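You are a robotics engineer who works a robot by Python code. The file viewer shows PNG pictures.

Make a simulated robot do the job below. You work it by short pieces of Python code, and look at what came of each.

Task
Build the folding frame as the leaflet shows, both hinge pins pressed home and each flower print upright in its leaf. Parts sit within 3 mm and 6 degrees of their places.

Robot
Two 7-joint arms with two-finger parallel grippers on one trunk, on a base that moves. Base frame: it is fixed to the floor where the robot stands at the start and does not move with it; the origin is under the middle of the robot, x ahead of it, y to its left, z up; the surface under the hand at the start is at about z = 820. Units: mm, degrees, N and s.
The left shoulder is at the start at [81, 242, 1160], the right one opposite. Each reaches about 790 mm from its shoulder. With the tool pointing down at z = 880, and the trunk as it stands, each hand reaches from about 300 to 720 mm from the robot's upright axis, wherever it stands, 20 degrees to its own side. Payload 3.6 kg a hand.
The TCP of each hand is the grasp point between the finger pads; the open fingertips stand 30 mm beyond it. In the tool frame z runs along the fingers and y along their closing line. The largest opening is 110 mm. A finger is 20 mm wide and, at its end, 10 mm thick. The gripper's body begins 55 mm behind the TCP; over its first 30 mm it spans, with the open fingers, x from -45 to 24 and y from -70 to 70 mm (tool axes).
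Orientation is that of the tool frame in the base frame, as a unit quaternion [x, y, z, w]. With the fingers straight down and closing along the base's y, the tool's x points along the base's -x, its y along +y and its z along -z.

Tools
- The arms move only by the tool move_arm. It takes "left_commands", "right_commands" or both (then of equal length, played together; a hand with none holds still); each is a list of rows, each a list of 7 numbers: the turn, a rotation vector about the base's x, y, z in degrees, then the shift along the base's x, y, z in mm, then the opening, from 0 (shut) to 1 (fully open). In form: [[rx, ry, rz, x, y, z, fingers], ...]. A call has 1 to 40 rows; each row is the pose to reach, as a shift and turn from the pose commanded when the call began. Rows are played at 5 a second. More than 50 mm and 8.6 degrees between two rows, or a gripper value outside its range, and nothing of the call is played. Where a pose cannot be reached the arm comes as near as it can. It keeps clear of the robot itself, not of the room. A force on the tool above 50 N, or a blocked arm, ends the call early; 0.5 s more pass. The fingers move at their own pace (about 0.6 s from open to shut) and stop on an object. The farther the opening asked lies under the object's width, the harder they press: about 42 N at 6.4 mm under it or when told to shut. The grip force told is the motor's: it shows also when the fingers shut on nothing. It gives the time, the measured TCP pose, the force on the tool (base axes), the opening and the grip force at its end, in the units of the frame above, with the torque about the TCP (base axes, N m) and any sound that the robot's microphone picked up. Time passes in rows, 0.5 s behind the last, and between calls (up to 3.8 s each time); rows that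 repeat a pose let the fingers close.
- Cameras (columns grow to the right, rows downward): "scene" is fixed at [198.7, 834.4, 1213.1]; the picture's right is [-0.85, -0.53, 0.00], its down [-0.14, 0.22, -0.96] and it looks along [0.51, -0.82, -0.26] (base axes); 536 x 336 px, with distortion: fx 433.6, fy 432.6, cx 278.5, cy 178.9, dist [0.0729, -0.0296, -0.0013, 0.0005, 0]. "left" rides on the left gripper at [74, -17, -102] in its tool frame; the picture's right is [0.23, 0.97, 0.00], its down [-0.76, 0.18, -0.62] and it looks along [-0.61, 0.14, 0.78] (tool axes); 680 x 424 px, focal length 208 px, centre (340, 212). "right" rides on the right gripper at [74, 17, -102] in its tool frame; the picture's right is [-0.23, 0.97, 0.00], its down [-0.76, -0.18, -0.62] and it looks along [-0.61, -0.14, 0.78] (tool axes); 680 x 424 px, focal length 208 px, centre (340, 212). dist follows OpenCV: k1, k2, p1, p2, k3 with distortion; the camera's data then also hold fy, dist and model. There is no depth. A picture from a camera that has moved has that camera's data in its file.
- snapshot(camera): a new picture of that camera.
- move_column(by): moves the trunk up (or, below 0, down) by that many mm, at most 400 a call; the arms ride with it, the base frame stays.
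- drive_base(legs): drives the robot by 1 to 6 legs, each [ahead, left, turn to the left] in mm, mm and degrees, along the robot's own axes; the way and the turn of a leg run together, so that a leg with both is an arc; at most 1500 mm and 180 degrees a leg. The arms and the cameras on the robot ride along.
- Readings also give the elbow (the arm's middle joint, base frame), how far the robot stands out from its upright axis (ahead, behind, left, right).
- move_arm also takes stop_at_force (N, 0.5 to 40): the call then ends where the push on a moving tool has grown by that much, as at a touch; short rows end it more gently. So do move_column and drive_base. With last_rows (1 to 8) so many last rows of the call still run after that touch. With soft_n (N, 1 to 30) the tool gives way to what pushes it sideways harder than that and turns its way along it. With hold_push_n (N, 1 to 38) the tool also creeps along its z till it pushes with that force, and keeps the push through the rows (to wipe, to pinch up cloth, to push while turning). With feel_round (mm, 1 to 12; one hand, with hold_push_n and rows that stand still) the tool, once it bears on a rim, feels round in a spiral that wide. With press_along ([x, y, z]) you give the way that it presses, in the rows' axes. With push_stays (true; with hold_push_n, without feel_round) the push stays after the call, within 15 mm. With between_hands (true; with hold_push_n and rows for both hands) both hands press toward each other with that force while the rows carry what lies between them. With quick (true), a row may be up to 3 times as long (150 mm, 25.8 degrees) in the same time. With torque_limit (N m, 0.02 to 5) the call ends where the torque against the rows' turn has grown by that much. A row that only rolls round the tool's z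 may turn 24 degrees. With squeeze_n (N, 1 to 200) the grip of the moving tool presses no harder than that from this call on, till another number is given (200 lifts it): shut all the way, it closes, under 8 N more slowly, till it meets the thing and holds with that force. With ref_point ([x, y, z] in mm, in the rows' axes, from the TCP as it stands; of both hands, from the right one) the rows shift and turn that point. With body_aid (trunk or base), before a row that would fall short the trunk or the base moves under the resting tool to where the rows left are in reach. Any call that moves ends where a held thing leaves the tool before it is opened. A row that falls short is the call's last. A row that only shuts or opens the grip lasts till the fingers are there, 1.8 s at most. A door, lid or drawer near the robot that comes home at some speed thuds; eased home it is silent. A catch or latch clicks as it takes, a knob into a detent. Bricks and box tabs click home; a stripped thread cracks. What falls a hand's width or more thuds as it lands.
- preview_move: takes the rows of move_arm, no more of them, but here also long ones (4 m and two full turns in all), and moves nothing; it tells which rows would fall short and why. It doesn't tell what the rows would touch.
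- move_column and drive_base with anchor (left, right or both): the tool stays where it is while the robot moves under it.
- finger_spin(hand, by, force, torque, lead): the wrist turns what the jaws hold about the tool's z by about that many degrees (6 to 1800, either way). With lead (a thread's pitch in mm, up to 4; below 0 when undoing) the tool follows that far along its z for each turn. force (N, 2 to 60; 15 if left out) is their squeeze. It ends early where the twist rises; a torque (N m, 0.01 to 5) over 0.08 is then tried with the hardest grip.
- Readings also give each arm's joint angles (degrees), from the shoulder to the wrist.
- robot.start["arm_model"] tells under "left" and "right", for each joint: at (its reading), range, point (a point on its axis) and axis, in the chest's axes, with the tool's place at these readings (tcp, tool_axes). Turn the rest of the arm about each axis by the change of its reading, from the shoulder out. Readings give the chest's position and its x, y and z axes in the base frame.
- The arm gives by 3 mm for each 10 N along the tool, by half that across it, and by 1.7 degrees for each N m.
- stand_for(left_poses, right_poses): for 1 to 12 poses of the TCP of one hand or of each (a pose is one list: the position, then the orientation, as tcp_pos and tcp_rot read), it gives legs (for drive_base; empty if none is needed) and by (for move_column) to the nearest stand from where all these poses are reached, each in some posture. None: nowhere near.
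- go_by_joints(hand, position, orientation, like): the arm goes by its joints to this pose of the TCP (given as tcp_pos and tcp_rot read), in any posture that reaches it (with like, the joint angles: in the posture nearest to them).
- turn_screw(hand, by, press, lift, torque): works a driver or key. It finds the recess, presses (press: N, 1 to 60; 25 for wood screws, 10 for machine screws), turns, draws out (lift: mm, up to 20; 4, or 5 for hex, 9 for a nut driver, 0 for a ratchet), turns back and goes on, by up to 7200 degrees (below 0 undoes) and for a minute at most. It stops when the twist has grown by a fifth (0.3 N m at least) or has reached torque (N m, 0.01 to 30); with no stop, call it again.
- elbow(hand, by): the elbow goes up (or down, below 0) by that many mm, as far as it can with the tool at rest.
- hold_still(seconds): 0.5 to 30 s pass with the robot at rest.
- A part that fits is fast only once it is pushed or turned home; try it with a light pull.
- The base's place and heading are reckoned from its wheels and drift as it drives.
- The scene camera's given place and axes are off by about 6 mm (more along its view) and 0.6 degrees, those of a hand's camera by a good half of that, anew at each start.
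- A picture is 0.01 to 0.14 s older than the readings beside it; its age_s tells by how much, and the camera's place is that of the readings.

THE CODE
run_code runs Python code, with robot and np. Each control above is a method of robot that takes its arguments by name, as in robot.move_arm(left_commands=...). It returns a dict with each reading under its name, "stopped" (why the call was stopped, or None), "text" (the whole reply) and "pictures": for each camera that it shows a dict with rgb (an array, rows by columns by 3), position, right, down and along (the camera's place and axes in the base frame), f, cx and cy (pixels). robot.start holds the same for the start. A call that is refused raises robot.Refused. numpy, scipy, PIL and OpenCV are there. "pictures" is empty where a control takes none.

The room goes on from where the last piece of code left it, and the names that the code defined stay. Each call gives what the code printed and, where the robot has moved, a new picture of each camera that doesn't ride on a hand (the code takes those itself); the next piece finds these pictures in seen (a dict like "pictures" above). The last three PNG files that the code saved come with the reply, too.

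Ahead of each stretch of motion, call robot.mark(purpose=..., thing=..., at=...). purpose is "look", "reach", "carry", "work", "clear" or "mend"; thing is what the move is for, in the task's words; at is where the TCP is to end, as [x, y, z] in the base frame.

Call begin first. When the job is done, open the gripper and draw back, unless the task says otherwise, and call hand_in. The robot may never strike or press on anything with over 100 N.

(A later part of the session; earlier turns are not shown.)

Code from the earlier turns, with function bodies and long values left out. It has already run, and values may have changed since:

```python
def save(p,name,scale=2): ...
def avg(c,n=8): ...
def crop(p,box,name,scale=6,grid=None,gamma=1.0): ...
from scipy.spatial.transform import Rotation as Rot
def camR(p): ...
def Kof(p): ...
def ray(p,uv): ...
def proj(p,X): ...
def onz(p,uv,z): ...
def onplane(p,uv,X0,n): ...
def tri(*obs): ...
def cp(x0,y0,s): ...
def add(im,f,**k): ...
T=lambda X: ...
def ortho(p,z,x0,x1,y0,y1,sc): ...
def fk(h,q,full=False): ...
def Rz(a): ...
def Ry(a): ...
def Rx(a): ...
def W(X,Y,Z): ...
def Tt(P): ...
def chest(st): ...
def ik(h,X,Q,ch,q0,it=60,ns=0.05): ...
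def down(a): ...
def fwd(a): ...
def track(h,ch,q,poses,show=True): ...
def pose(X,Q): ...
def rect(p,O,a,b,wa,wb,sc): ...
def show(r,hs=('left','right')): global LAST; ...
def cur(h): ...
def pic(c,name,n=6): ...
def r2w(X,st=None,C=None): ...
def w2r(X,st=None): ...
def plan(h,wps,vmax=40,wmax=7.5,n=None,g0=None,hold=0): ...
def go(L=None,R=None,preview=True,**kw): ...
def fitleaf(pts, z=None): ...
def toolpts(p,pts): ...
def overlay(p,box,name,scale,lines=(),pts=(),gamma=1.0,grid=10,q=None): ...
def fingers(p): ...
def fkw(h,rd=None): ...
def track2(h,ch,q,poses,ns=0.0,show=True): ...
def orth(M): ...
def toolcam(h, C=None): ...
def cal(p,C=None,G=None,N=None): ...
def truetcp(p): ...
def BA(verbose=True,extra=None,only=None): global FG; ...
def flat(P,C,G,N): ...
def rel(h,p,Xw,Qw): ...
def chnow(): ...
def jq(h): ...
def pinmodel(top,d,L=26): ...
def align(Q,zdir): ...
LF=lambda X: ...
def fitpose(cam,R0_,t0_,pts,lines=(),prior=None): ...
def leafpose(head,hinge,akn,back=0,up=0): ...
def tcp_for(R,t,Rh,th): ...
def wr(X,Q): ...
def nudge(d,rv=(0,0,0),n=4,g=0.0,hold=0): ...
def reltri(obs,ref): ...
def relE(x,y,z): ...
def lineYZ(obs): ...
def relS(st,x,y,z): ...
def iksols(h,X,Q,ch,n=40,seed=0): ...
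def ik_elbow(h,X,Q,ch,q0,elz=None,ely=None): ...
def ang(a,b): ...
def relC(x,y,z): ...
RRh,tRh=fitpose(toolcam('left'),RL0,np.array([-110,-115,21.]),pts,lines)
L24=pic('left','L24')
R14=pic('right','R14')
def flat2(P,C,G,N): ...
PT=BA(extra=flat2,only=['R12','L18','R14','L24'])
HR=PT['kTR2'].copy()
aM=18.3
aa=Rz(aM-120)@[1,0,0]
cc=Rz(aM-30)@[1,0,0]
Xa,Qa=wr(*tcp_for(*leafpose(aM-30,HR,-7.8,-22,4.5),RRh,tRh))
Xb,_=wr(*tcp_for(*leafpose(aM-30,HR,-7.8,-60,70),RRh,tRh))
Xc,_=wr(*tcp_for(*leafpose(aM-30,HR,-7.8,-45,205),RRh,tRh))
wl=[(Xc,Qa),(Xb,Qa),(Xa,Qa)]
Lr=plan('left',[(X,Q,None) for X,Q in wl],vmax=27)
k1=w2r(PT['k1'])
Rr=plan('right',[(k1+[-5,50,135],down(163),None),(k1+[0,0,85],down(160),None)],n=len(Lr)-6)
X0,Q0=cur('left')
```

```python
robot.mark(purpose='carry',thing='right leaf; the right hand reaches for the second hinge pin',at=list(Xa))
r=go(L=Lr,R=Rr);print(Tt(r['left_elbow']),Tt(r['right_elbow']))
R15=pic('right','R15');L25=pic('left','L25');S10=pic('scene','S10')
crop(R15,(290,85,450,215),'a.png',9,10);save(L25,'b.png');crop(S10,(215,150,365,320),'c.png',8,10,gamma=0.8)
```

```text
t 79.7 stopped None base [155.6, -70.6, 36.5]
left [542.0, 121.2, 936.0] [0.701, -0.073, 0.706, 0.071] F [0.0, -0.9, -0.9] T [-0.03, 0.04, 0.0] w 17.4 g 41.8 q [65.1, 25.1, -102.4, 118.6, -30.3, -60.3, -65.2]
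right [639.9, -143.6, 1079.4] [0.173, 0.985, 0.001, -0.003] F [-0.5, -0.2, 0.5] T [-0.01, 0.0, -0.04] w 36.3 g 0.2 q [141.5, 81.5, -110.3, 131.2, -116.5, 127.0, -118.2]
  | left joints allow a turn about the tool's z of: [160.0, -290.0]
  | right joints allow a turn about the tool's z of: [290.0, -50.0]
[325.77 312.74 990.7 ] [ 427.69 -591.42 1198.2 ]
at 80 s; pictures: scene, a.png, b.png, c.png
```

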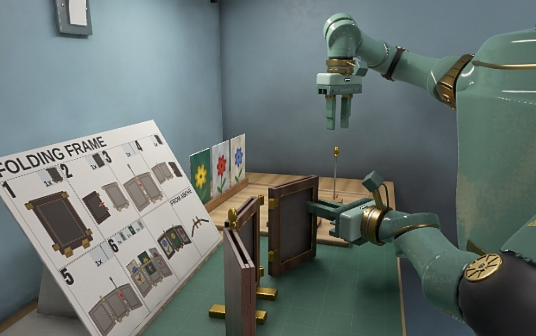

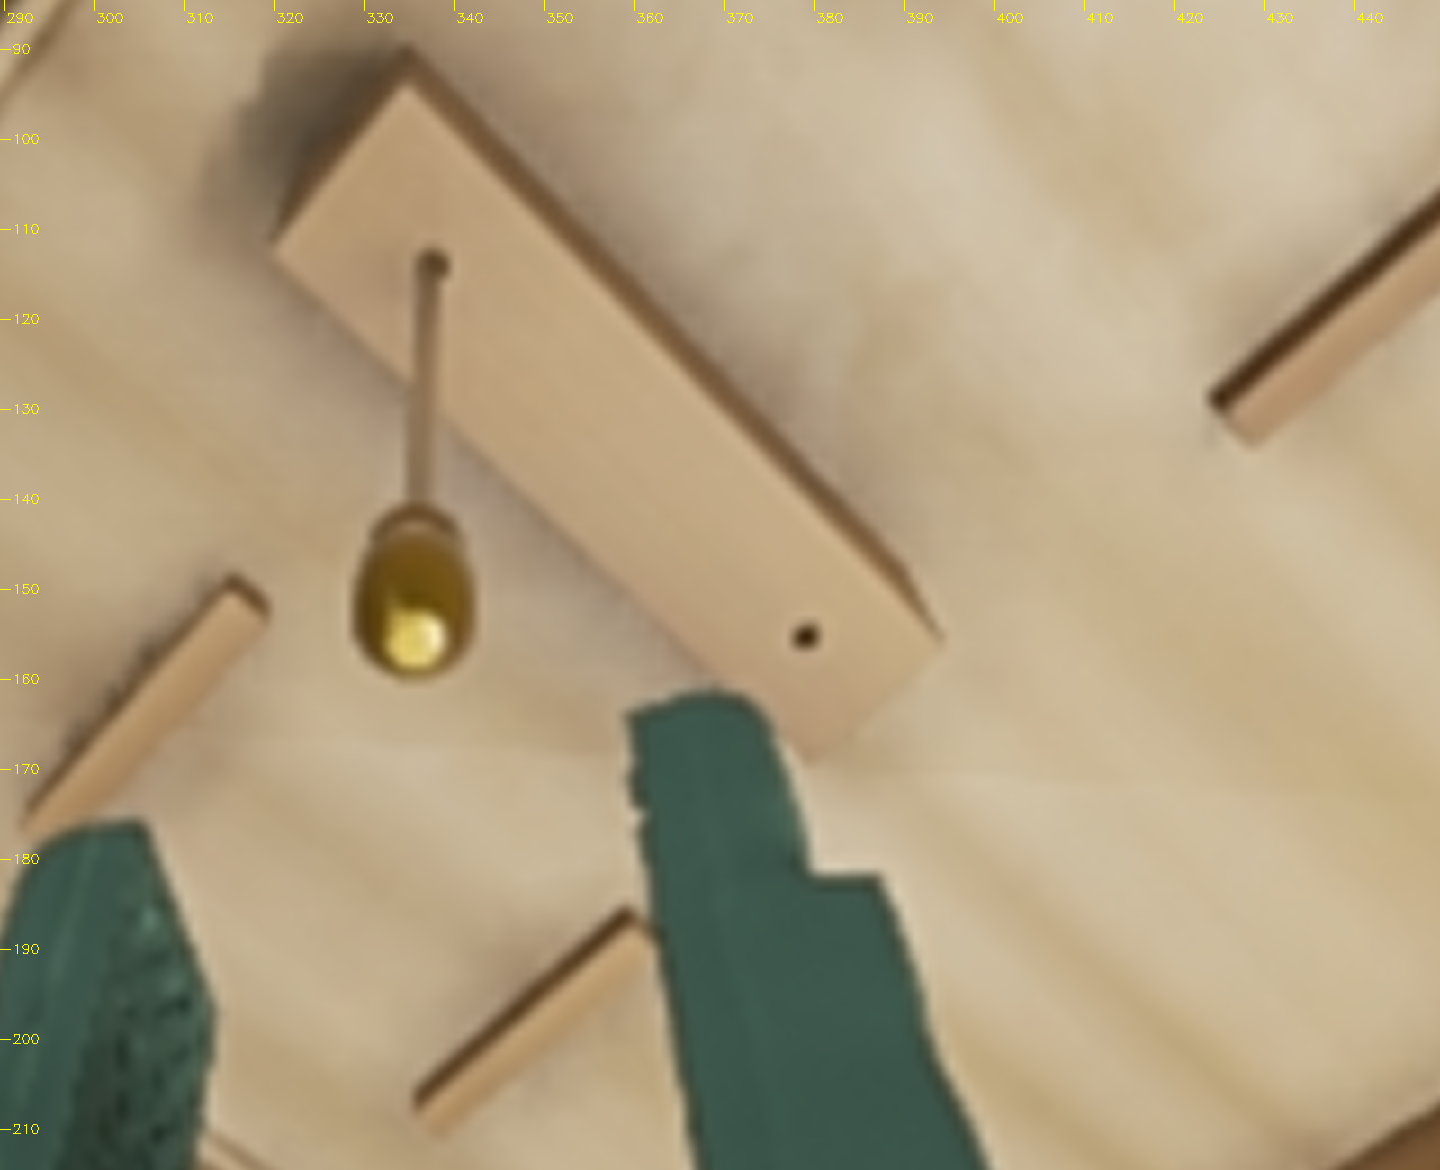

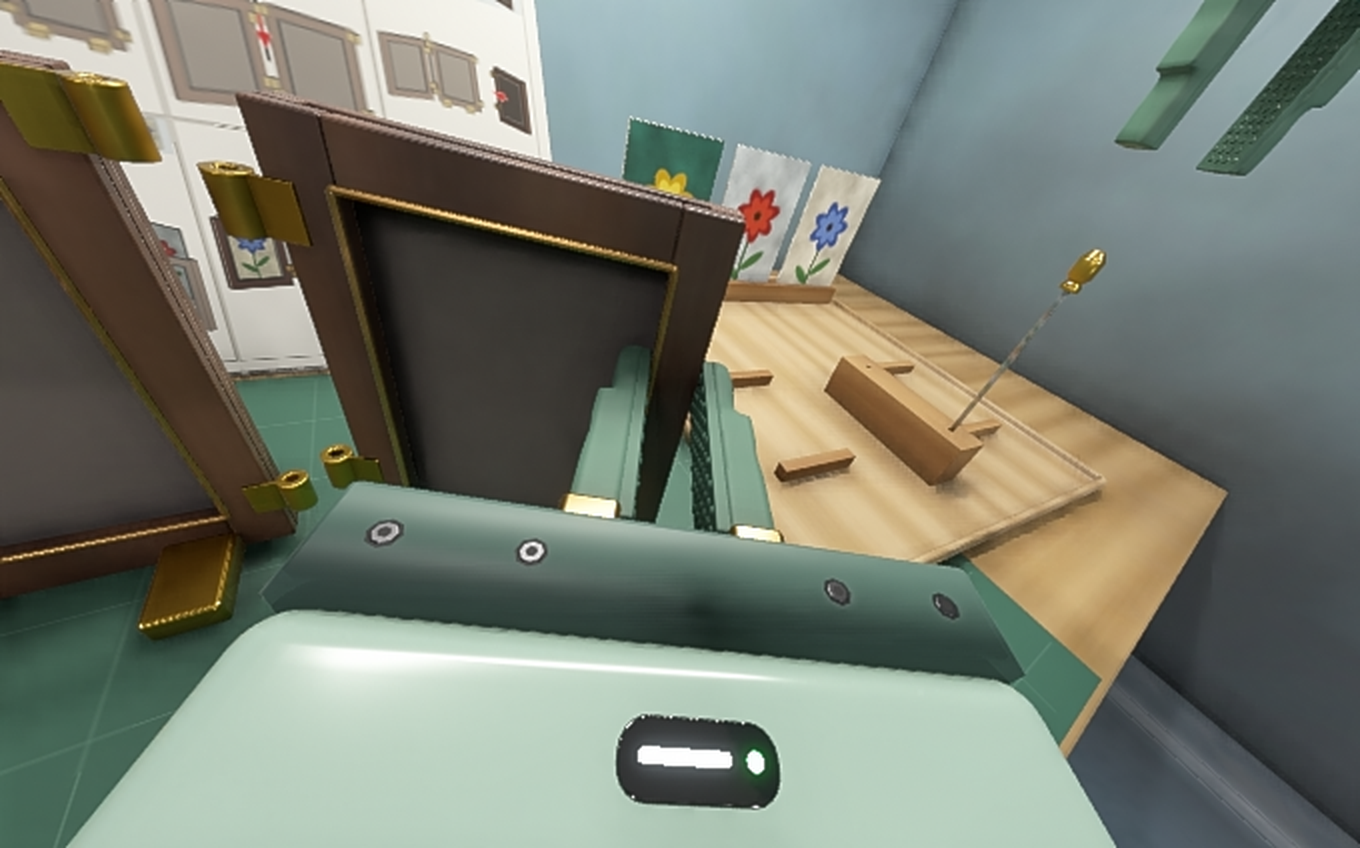

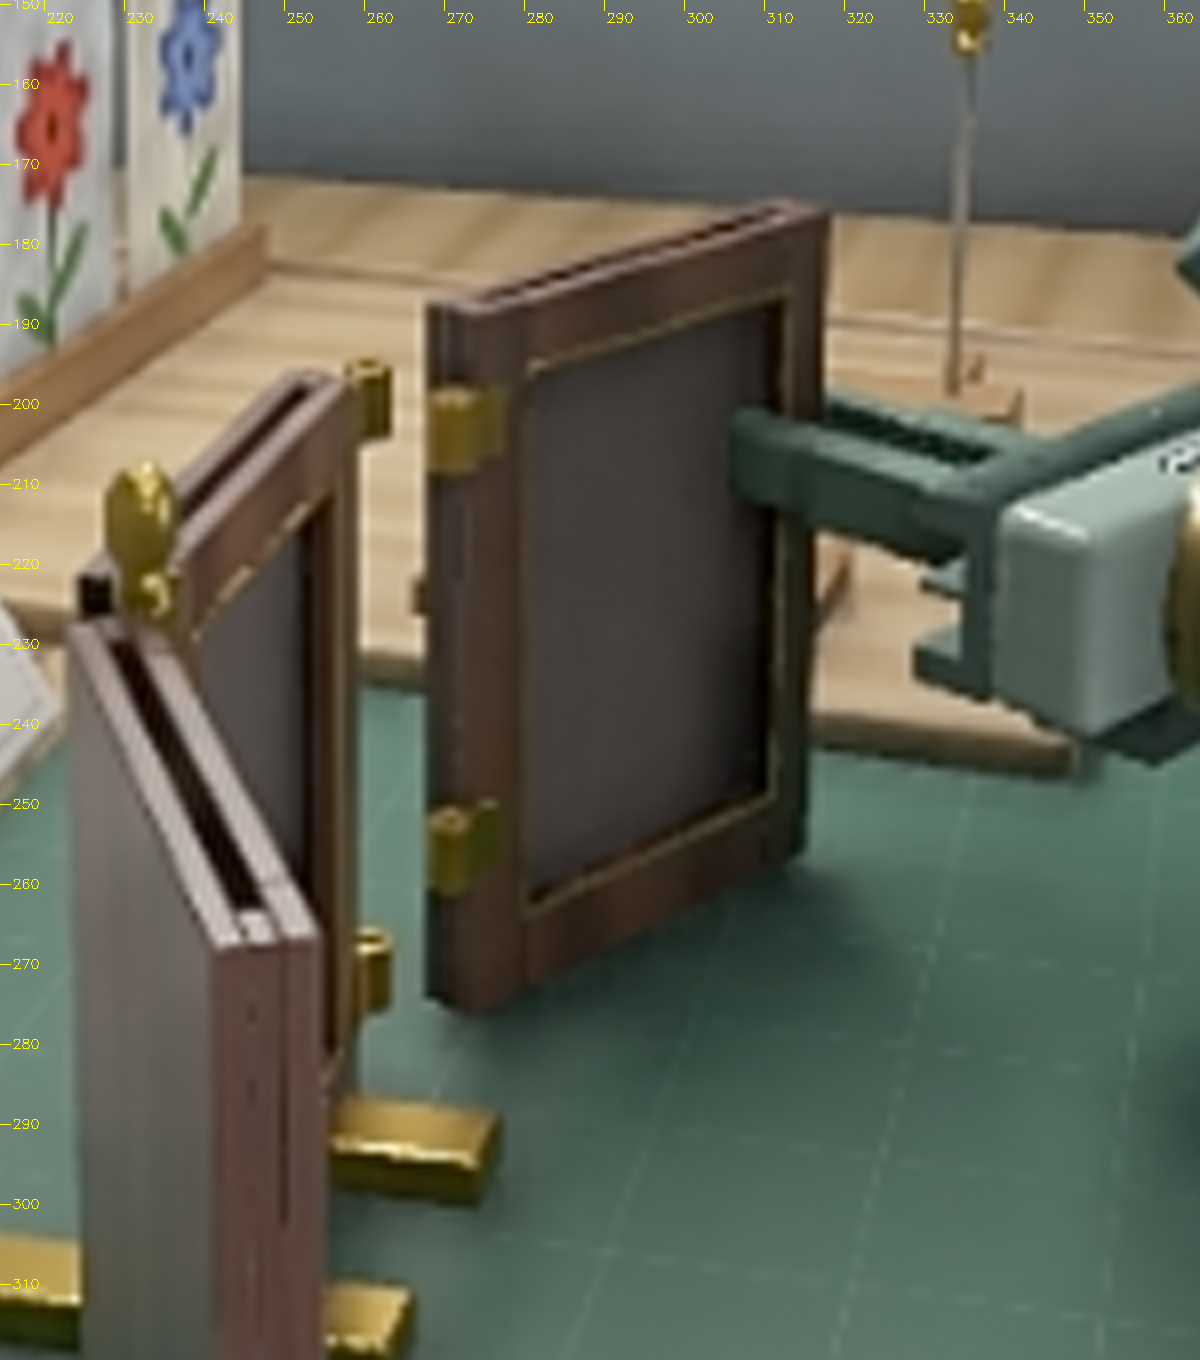

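```python
crop(L25,(400,60,580,250),'a.png',7,10)
crop(L25,(0,25,170,130),'b.png',9,10,gamma=0.75)
crop(L25,(100,210,200,275),'c.png',14,10,gamma=0.75)
```

```text
at 80 s; pictures: a.png, b.png, c.png
```

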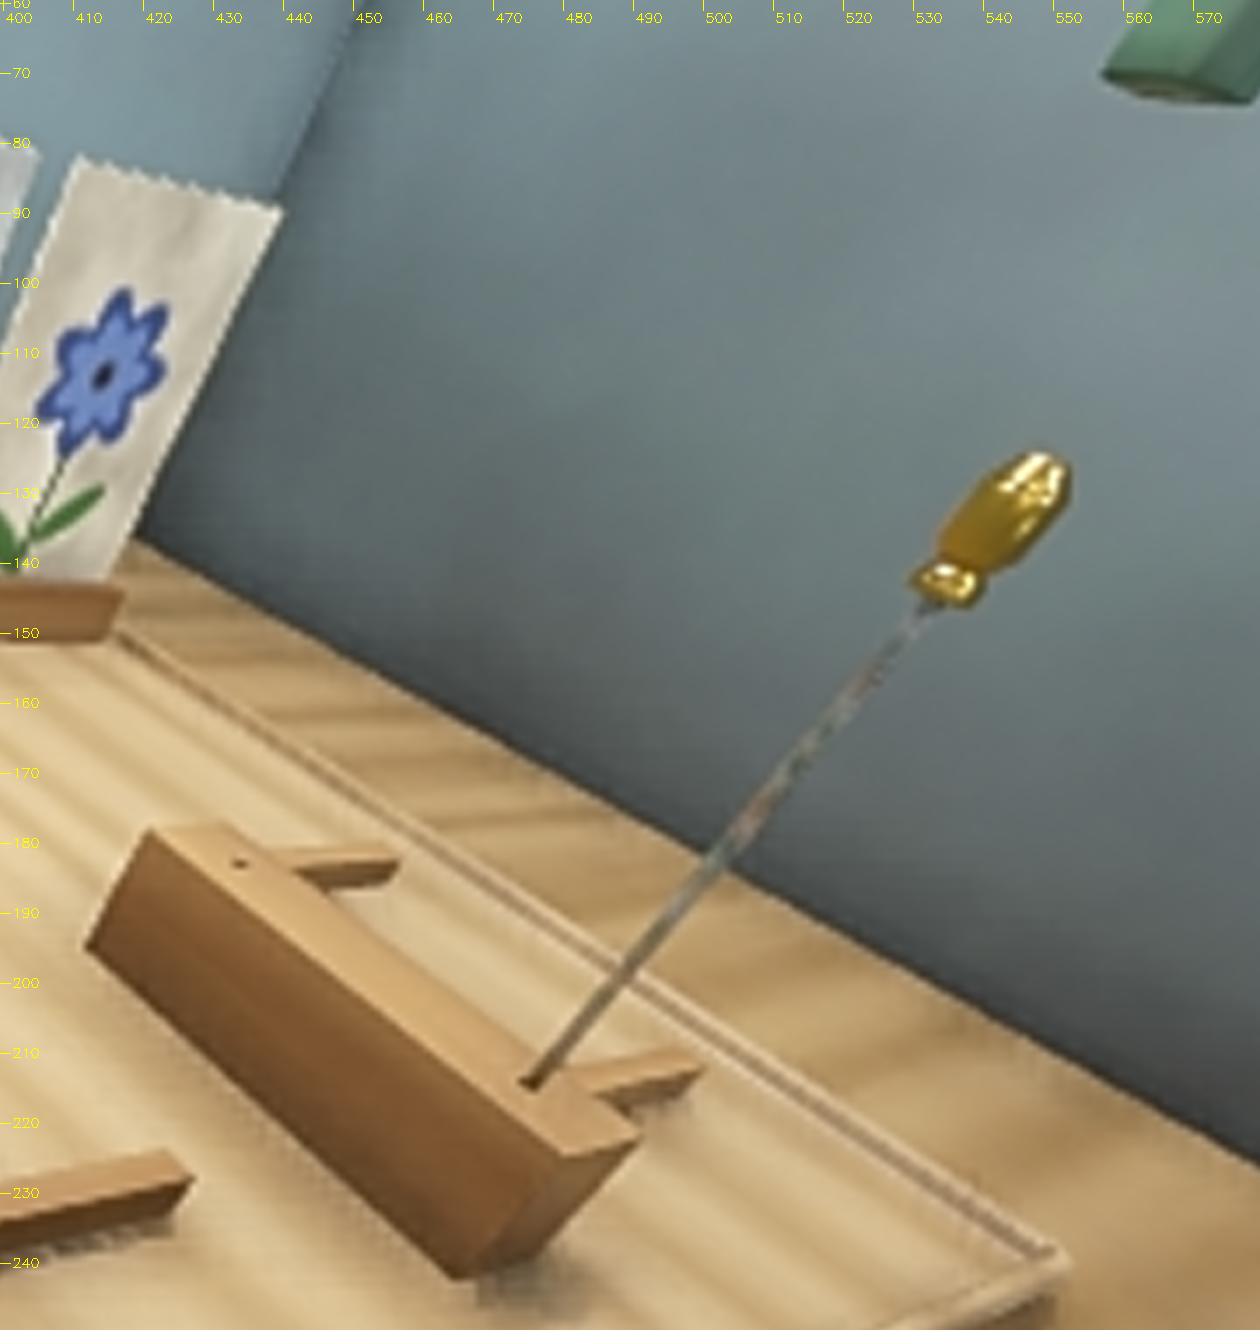

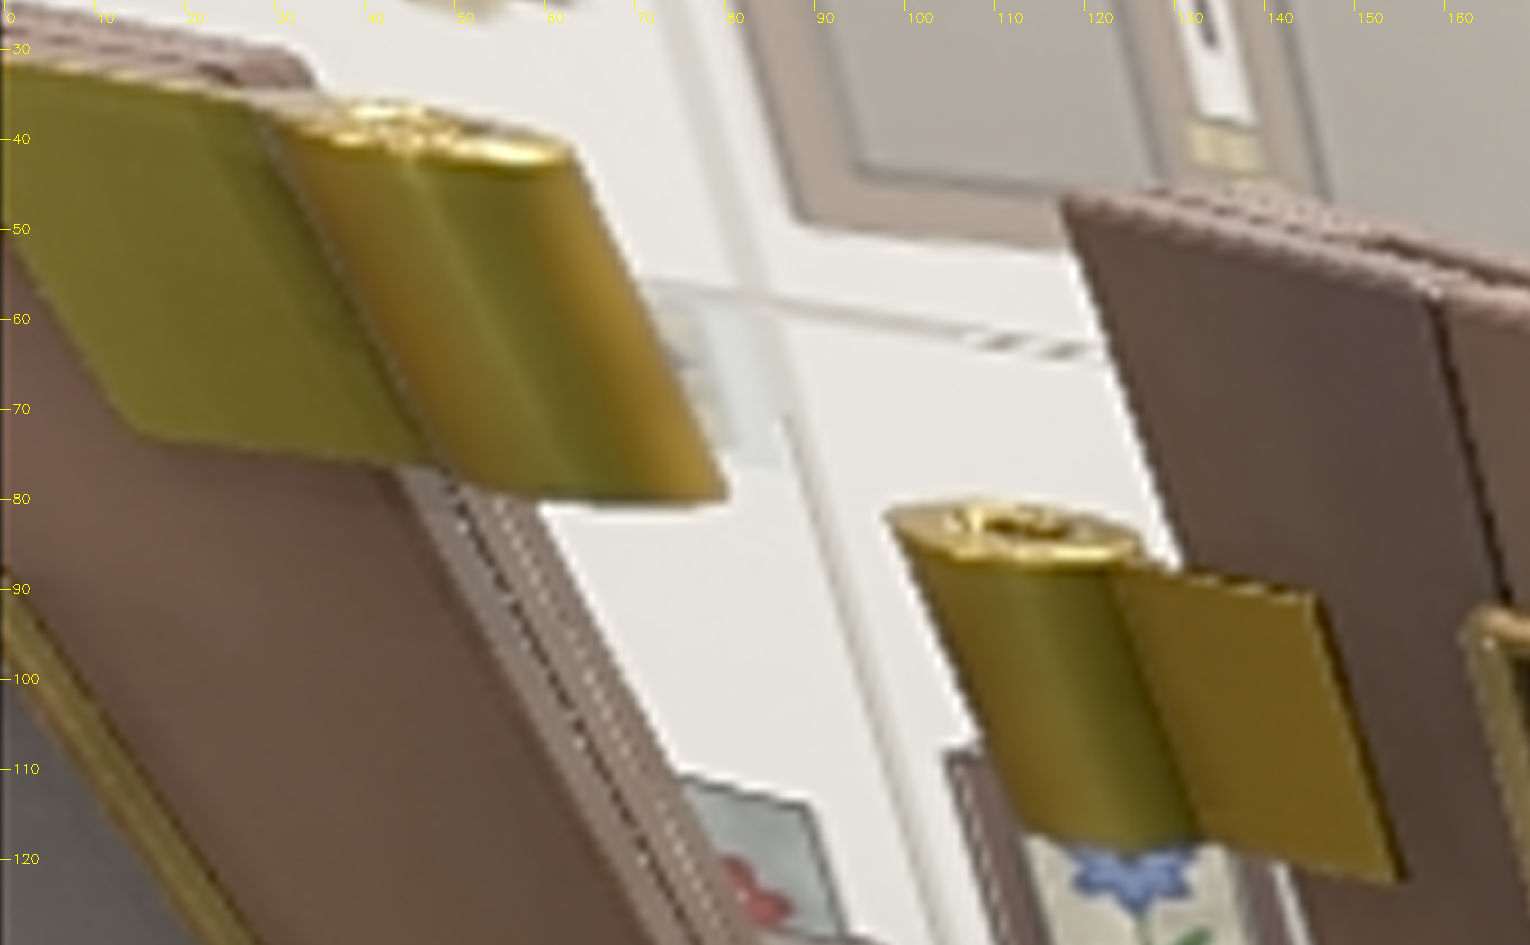

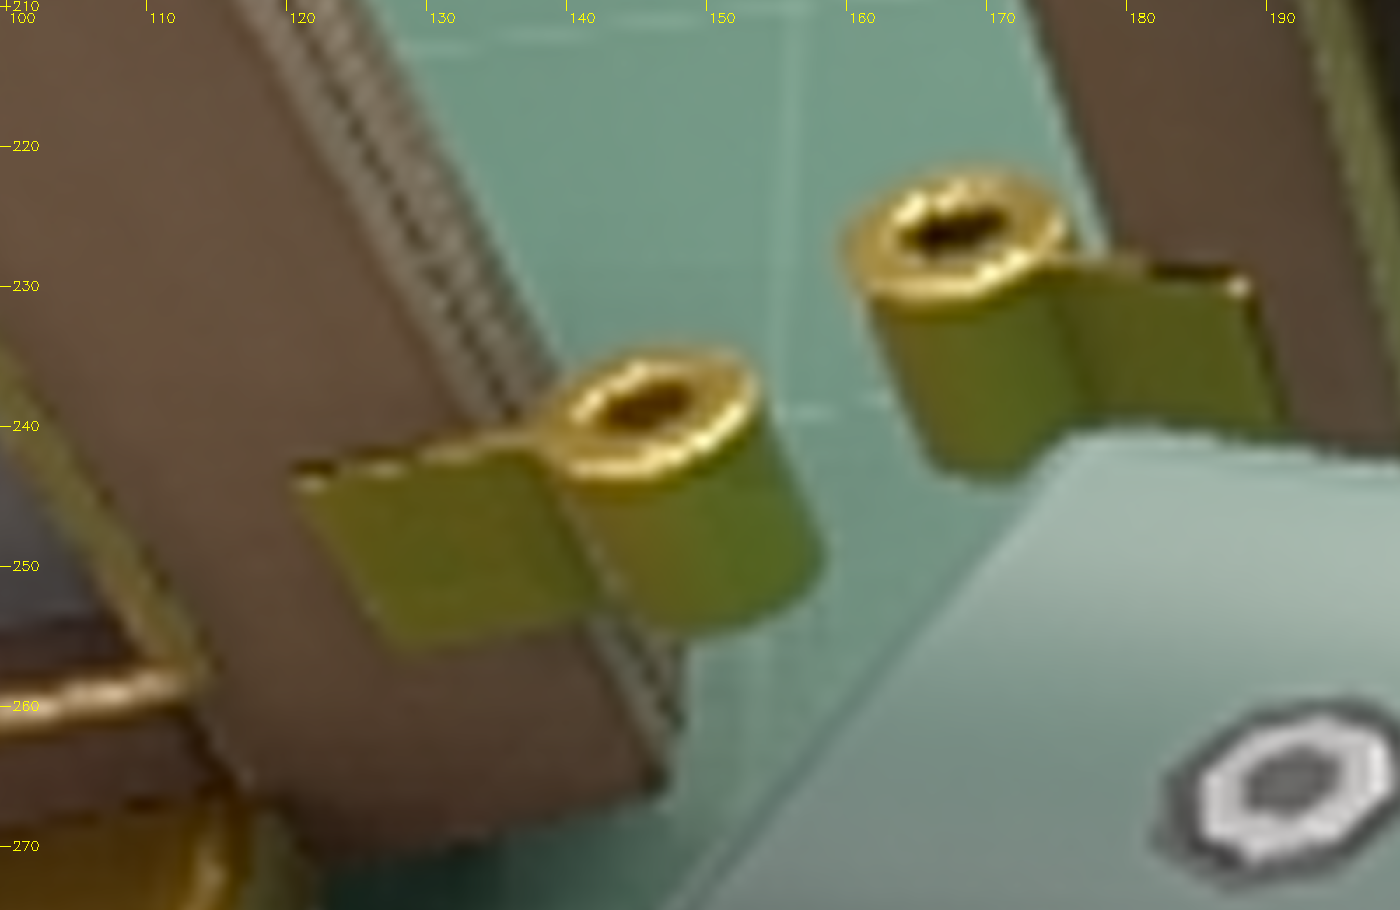

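```python
add('R15',cp(290,85,9),Bnp=(407,77),Bnm=(268,250),Bfp=(945,645),p1b=(432,265),p2b=(805,636),p1t=(414,640),k1=(415,606))
add('L25',cp(400,60,7),Bfp=(149,831),Bnp=(566,1158),Bnm=(641,1136),p1b=(530,1083),p2b=(239,863),p1t=(1053,458),k1=(1010,509),bC=(103,376),bTL=(78,156),bTR=(284,209))
add('L25',cp(0,25,9),kTR2=(425,135),vU1=(1018,533))
add('L25',cp(100,210,14),kBR2=(645,410),vL1=(953,234))
add('S10',cp(215,150,8),vU1=(452,397),vL1=(450,818))
PT=BA(extra=flat2,only=['R15','L25'])
X,Q=truetcp(R15)
for n in ['p1b','k1','p1t']: print(n,Q.T@(PT[n]-X))
dp=PT['p1t']-PT['p1b'];dp/=np.linalg.norm(dp);print(dp)
Xg,Qg=rel('right',R15,PT['p1t']+dp*11,align(down(160),-dp))
robot.mark(purpose='reach',thing='second hinge pin',at=list(Xg))
rows=plan('right',[(Xg+dp*30,Qg,30),(Xg,Qg,26)],vmax=18)
rows+= [rows[-1][:6]+[0.0]]*4
r=go(R=rows)
R16=pic('right','R16');L26=pic('left','L26')
crop(R16,(280,100,400,260),'a.png',8,10);crop(L26,(470,80,600,230),'b.png',8,10)
```

```text
{'scene': array([ 0.74,  3.56, -5.02,  0.1 , -0.14,  0.28]), 'left': array([ 3.69, -5.32, -3.62,  0.13,  0.  ,  0.08]), 'right': array([ 2.18, -1.26,  1.47,  0.32, -0.36, -0.3 ])} {'0': array([0., 0., 0.]), 'A': array([ 0.57, -1.19,  0.1 ]), 'E': array([ 0.83, -5.71, -0.38]), 'C': array([-1.27,  1.07,  0.48]), 'D': array([ 0.31, -0.92,  0.27])} [ 9.46  0.88 29.67] {'R15': array([-0.07, -0.13,  0.26,  0.04, -0.05, -0.02]), 'L25': array([-0.2 , -0.84, -0.55,  0.01,  0.05, -0.05])}
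Bfp [741.  -98.3 866.3] L0(0.1,0.1) R0(0.4,-0.5) S0(0.2,0.0) L1(0.0,-0.0) R1(-0.0,-0.3) L2(-0.1,0.5) R2(0.2,0.5) R5(0.2,-0.4) L19(0.3,-0.3) R15(0.0,-0.1) L25(-0.2,-0.4)
Bnm [ 624.  -160.6  866.3] L0(0.4,-0.4) R0(-0.1,-0.1) S0(-0.5,-0.2) L1(-0.0,-0.1) R1(0.1,0.1) R2(0.3,-0.2) R5(0.3,-0.6) L19(0.2,0.0) R14(-0.4,0.9) L24(0.0,0.1) R15(0.3,0.2) L25(0.8,-0.0)
Bnp [ 616.3 -130.2  865.6] L0(-0.0,0.1) R0(-0.4,-0.2) S0(-0.8,0.1) L1(0.1,0.5) R1(0.1,0.2) R2(-0.3,-0.5) R5(-0.3,-0.5) R14(-0.1,-0.2) R15(-0.1,0.7) L25(-0.2,0.1)
bC [ 976.4 -180.7  929.4] S0(-0.0,-0.3) R5(0.6,0.0) L24(0.2,0.1) L25(0.5,0.1)
bTL [ 961.4 -126.5  993.1] S0(0.4,0.2) R5(-0.2,0.1) L24(0.2,-0.3) L25(-0.6,-0.0)
bTR [ 985.6 -228.5  993.3] S0(0.1,0.3) R5(-0.0,0.2) L24(-0.0,0.1) L25(0.0,-0.0)
k1 [ 640.3 -143.5  994.6] R1(-0.2,0.2) S0(-0.1,0.1) R2(0.0,0.3) L6(0.2,0.3) L19(-0.4,0.4) R14(0.0,0.0) L24(-0.4,-0.4) R15(-0.1,-0.1) L25(-0.2,0.2)
kBR2 [592.6 259.  856.1] R12(-0.1,0.4) L18(0.1,-0.2) S8(0.1,0.3) R14(-0.0,0.1) L25(0.1,0.0)
kTR2 [592.7 259.  989.5] R12(0.2,0.1) L18(-0.1,0.1) S8(0.1,-0.1) R14(-0.3,-0.2) L25(-0.0,-0.1)
p1b [ 638.9 -140.1  867. ] L0(-0.4,-0.2) R0(0.1,0.4) S0(0.2,0.0) L1(0.1,-0.1) R1(0.3,0.5) L2(0.3,0.2) R2(-0.0,-0.0) R5(0.0,-0.2) L19(0.1,-0.3) R14(0.1,0.0) L24(-0.3,0.1) R15(0.2,-0.3) L25(0.1,0.2)
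p1t [ 640.1 -143.5 1003.3] L0(0.8,0.4) S0(0.1,0.2) R2(-0.1,0.1) L6(0.1,-0.6) L19(-0.1,0.4) R15(-0.3,-0.2) L25(-0.1,0.1)
p2b [ 726.1 -118.2  866.9] L0(-0.1,-0.2) R0(0.1,-0.0) S0(0.0,-0.0) L1(0.4,-0.1) R1(0.2,0.2) L2(-0.1,0.0) R2(0.1,0.1) R5(-0.3,0.1) L19(0.2,-0.1) R14(0.1,0.0) L24(0.3,0.4) R15(0.3,0.0) L25(0.2,0.0)
vL1 [586.8 236.6 877.4] L25(-0.0,-0.1) S10(0.1,0.2)
vU1 [586.6 236.6 977.2] L25(0.0,-0.0) S10(0.0,0.1)
p1b [  0.28   1.69 213.05]
k1 [-1.18 -0.74 85.4 ]
p1t [-0.98 -0.86 76.76]
[ 0.01 -0.03  1.  ]
t 82.4 stopped None base [155.6, -70.6, 36.5]
right [639.0, -144.0, 1013.3] [0.175, 0.984, 0.009, -0.004] F [0.6, 0.0, 0.0] T [0.02, -0.03, 0.0] w 11.4 g 42.4 q [132.1, 85.4, -113.6, 135.2, -119.4, 114.1, -111.3]
  | right joints allow a turn about the tool's z of: [280.0, -60.0]
at 82 s; pictures: scene, a.png, b.png
```

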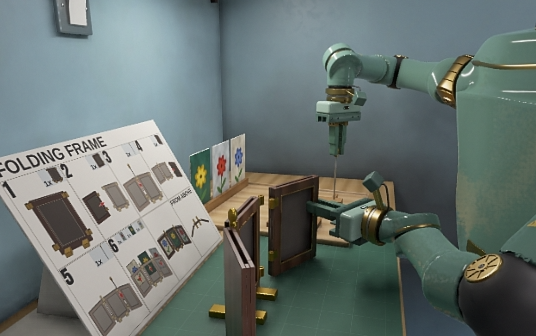

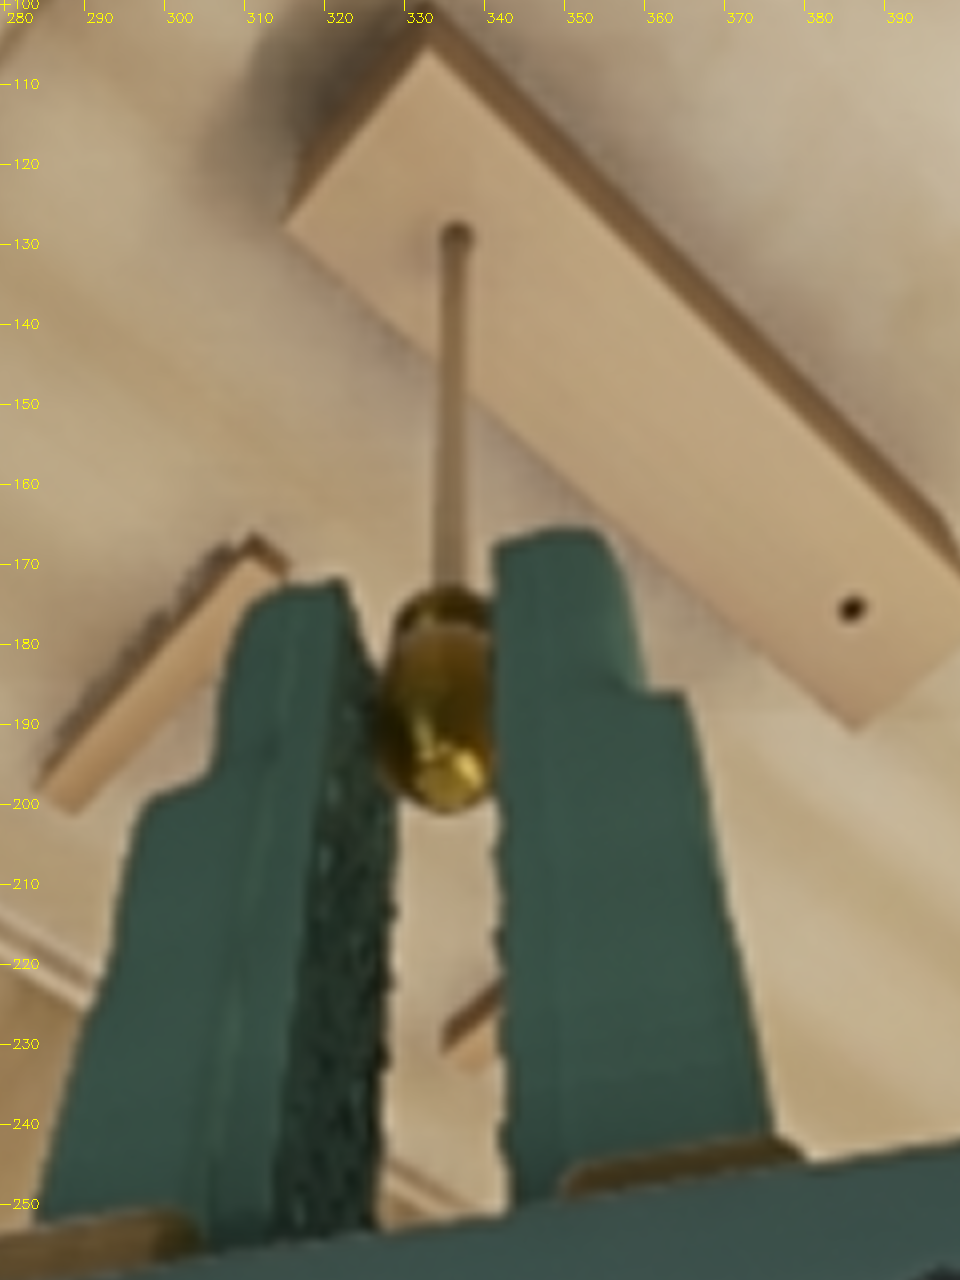

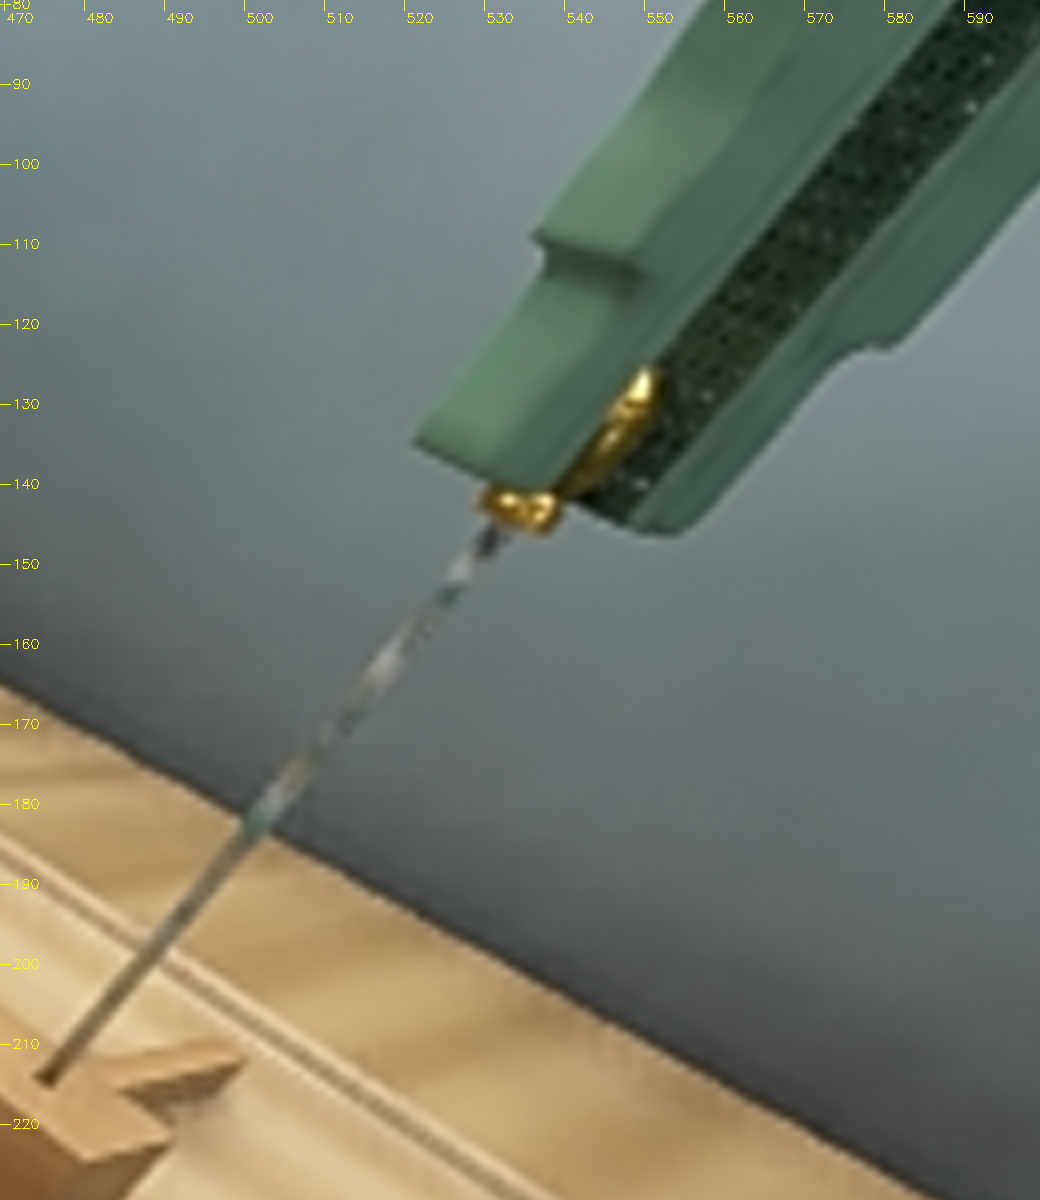

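```python
X0,Q0=cur('right');HR=PT['kTR2'].copy()
Qp=down(172);Xp,Qp=wr(HR+[0,0,17]-Qp@np.array([-0.7,-0.3,187]),Qp)
wp=[(X0+dp*30,Q0),(X0+dp*62,Q0),(X0+[-3,50,160],down(162)),(np.array([612,90,1212.]),down(166)),(Xp+[0,-25,14],Qp),(Xp,Qp)]
track2('right',chnow(),jq('right'),wp)
rows=plan('right',[(X,Q,None) for X,Q in wp],vmax=27)
print([(round(X0[1]+r_[4]),round(X0[2]+r_[5]-187)) for r_ in rows])
robot.mark(purpose='carry',thing='second hinge pin',at=list(Xp))
r=go(R=rows)
R17=pic('right','R17');L27=pic('left','L27');S11=pic('scene','S11')
crop(R17,(305,85,360,140),'a.png',22,5);crop(L27,(0,0,170,110),'b.png',9,10,gamma=0.75);crop(S11,(240,90,290,280),'c.png',7,10,gamma=0.75)
```

```text
right [ 558. -344. 1043.] q [ 136.   84. -111.  134. -118.  120. -115.] err 0.0 0.0 worst 0.0 elbow [ 421. -598. 1185.]
right [ 558. -345. 1075.] q [ 140.   83. -109.  131. -117.  127. -118.] err 0.0 0.0 worst 0.0 elbow [ 425. -596. 1194.]
right [ 571. -295. 1173.] q [ 146.   66. -103.  118. -110.  135. -121.] err 0.0 0.0 worst 0.0 elbow [ 466. -547. 1267.]
right [ 608. -113. 1212.] q [ 137.   31.  -96.   92. -103.  128. -113.] err 0.0 0.0 worst 0.0 elbow [ 535. -383. 1327.]
right [ 637.   31. 1208.] q [ 133.    3. -100.   56. -103.  127. -126.] err 0.0 0.0 worst 0.0 elbow [ 527. -227. 1325.]
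right [ 645.   54. 1194.] q [ 130.   -3. -101.   49. -104.  126. -129.] err 0.0 0.0 worst 0.0 elbow [ 522. -198. 1312.]
[(-144, 830), (-144, 839), (-145, 854), (-145, 874), (-145, 898), (-138, 924), (-126, 949), (-111, 971), (-96, 985), (-79, 994), (-58, 1002), (-35, 1008), (-9, 1014), (17, 1019), (44, 1022), (70, 1024), (95, 1025), (120, 1025), (145, 1025), (170, 1024), (194, 1023), (218, 1022), (236, 1020), (249, 1015), (257, 1009), (260, 1007)]
t 88.1 stopped None base [155.6, -70.6, 36.5]
right [593.2, 260.7, 1192.9] [0.075, 0.997, 0.002, 0.002] F [-0.1, 1.1, 0.1] T [0.01, -0.02, 0.03] w 11.4 g 41.7 q [130.9, -2.6, -102.0, 49.2, -102.2, 125.2, -127.5]
  | right joints allow a turn about the tool's z of: [320.0, -40.0]
at 88 s; pictures: scene, a.png, b.png, c.png
```

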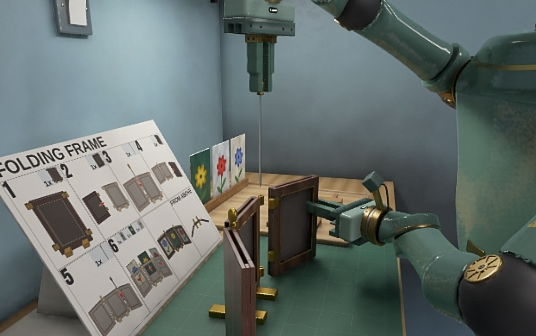

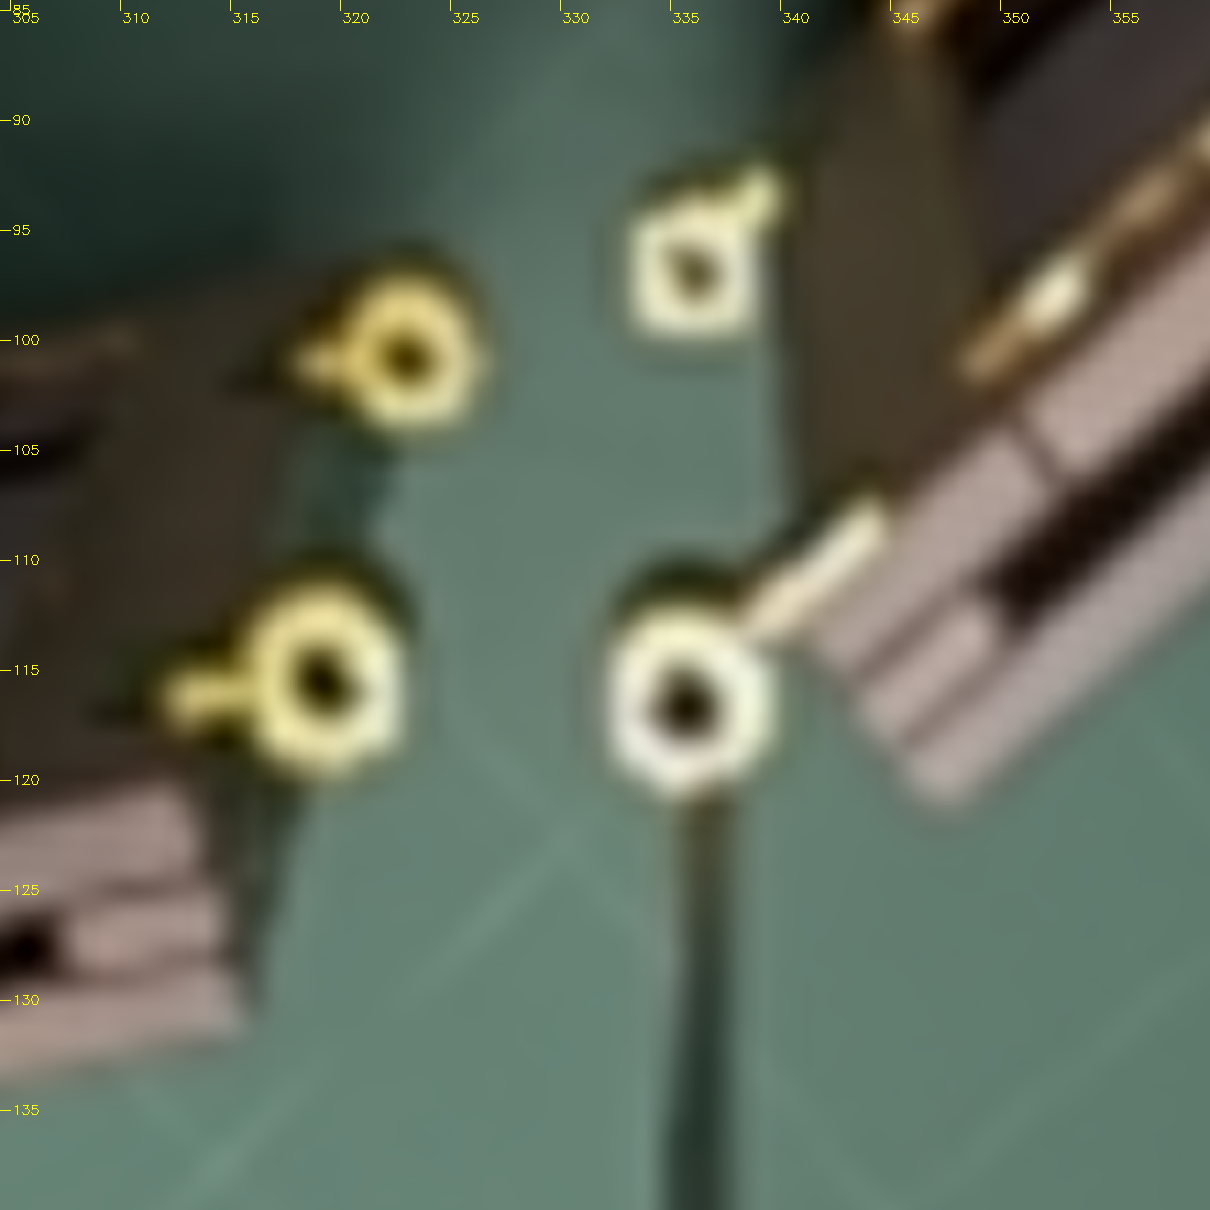

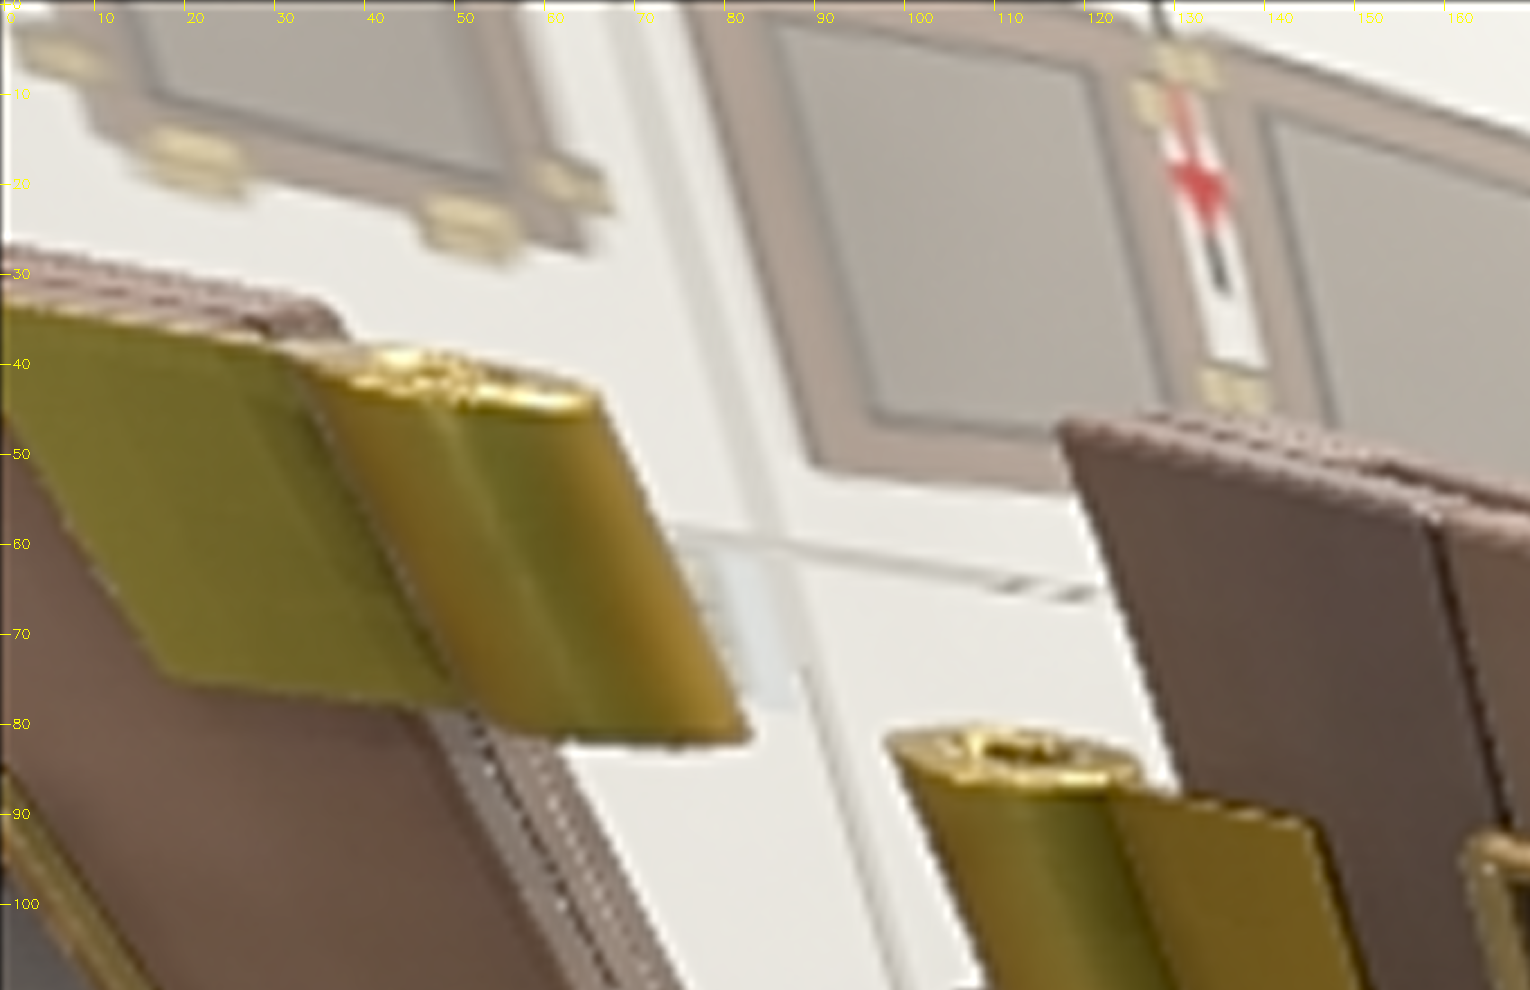

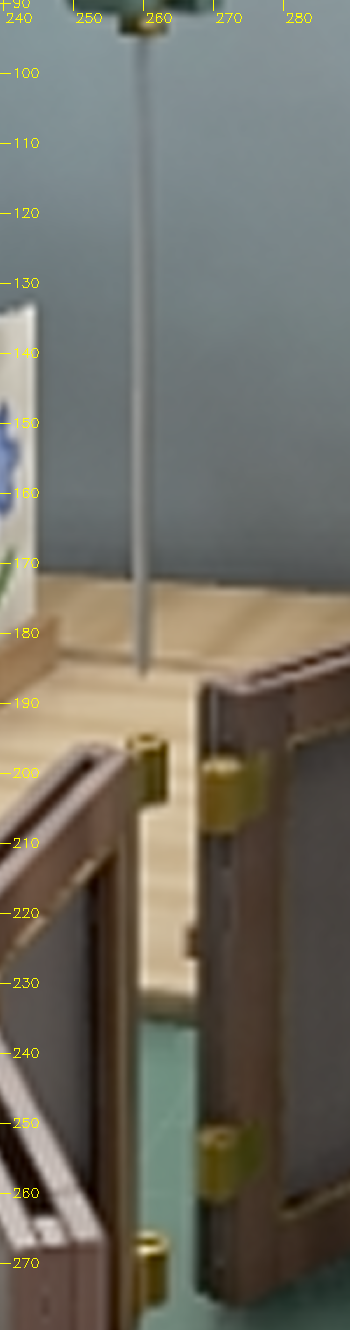

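```python
f=cp(305,85,22);c_=cal(R17);g=cp(0,0,9)
def zat(cam,uv,XY):
    o,d=ray(cam,uv);t=np.dot(XY[:2]-o[:2],d[:2])/np.dot(d[:2],d[:2]);P_=o+d*t;return P_[2],np.cross(np.append(d[:2],0)/np.linalg.norm(d[:2]),np.append(XY[:2]-o[:2],0))[2]
zU=978
for it in range(2):
    A_=onz(c_,f(686,706),990);B_=onz(c_,f(692,272),856.6);U_=onz(c_,f(324,682),zU);D_=onz(c_,f(406,357),zU-99.6)
    zs=[zat(cal(L27),g(452,381),A_),zat(cal(L27),g(612,727),A_),zat(cal(L27),g(1018,757),U_)];zU=990+zs[2][0]-zs[0][0]
print(zs,zU)
for n,P_ in dict(T=A_,B=B_,U=U_,D=D_).items(): print(n,P_,(P_-A_)@aa,(P_-A_)@cc)
print(cur('left')[1]@RRh)
crop(L27,(100,210,200,275),'c.png',14,10,gamma=0.75)
```

```text
[(np.float64(990.0297368160635), np.float64(1.0918070672260143)), (np.float64(974.3929115664944), np.float64(0.722412061999762)), (np.float64(978.6147579093673), np.float64(1.301683010428846))] 978.5850210933037
T [593.86 260.33 990.  ] 0.0 0.0
B [593.6  260.36 856.6 ] 0.02390733843811794 -0.2690249955496549
U [586.64 238.   978.57] 23.325811511053512 -2.5439997456670804
D [587.08 237.93 878.97] 23.30456726179413 -2.1039382985329067
[[-0.21 -0.    0.98]
 [-0.98 -0.   -0.21]
 [-0.    1.    0.  ]]
at 88 s; pictures: c.png
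```

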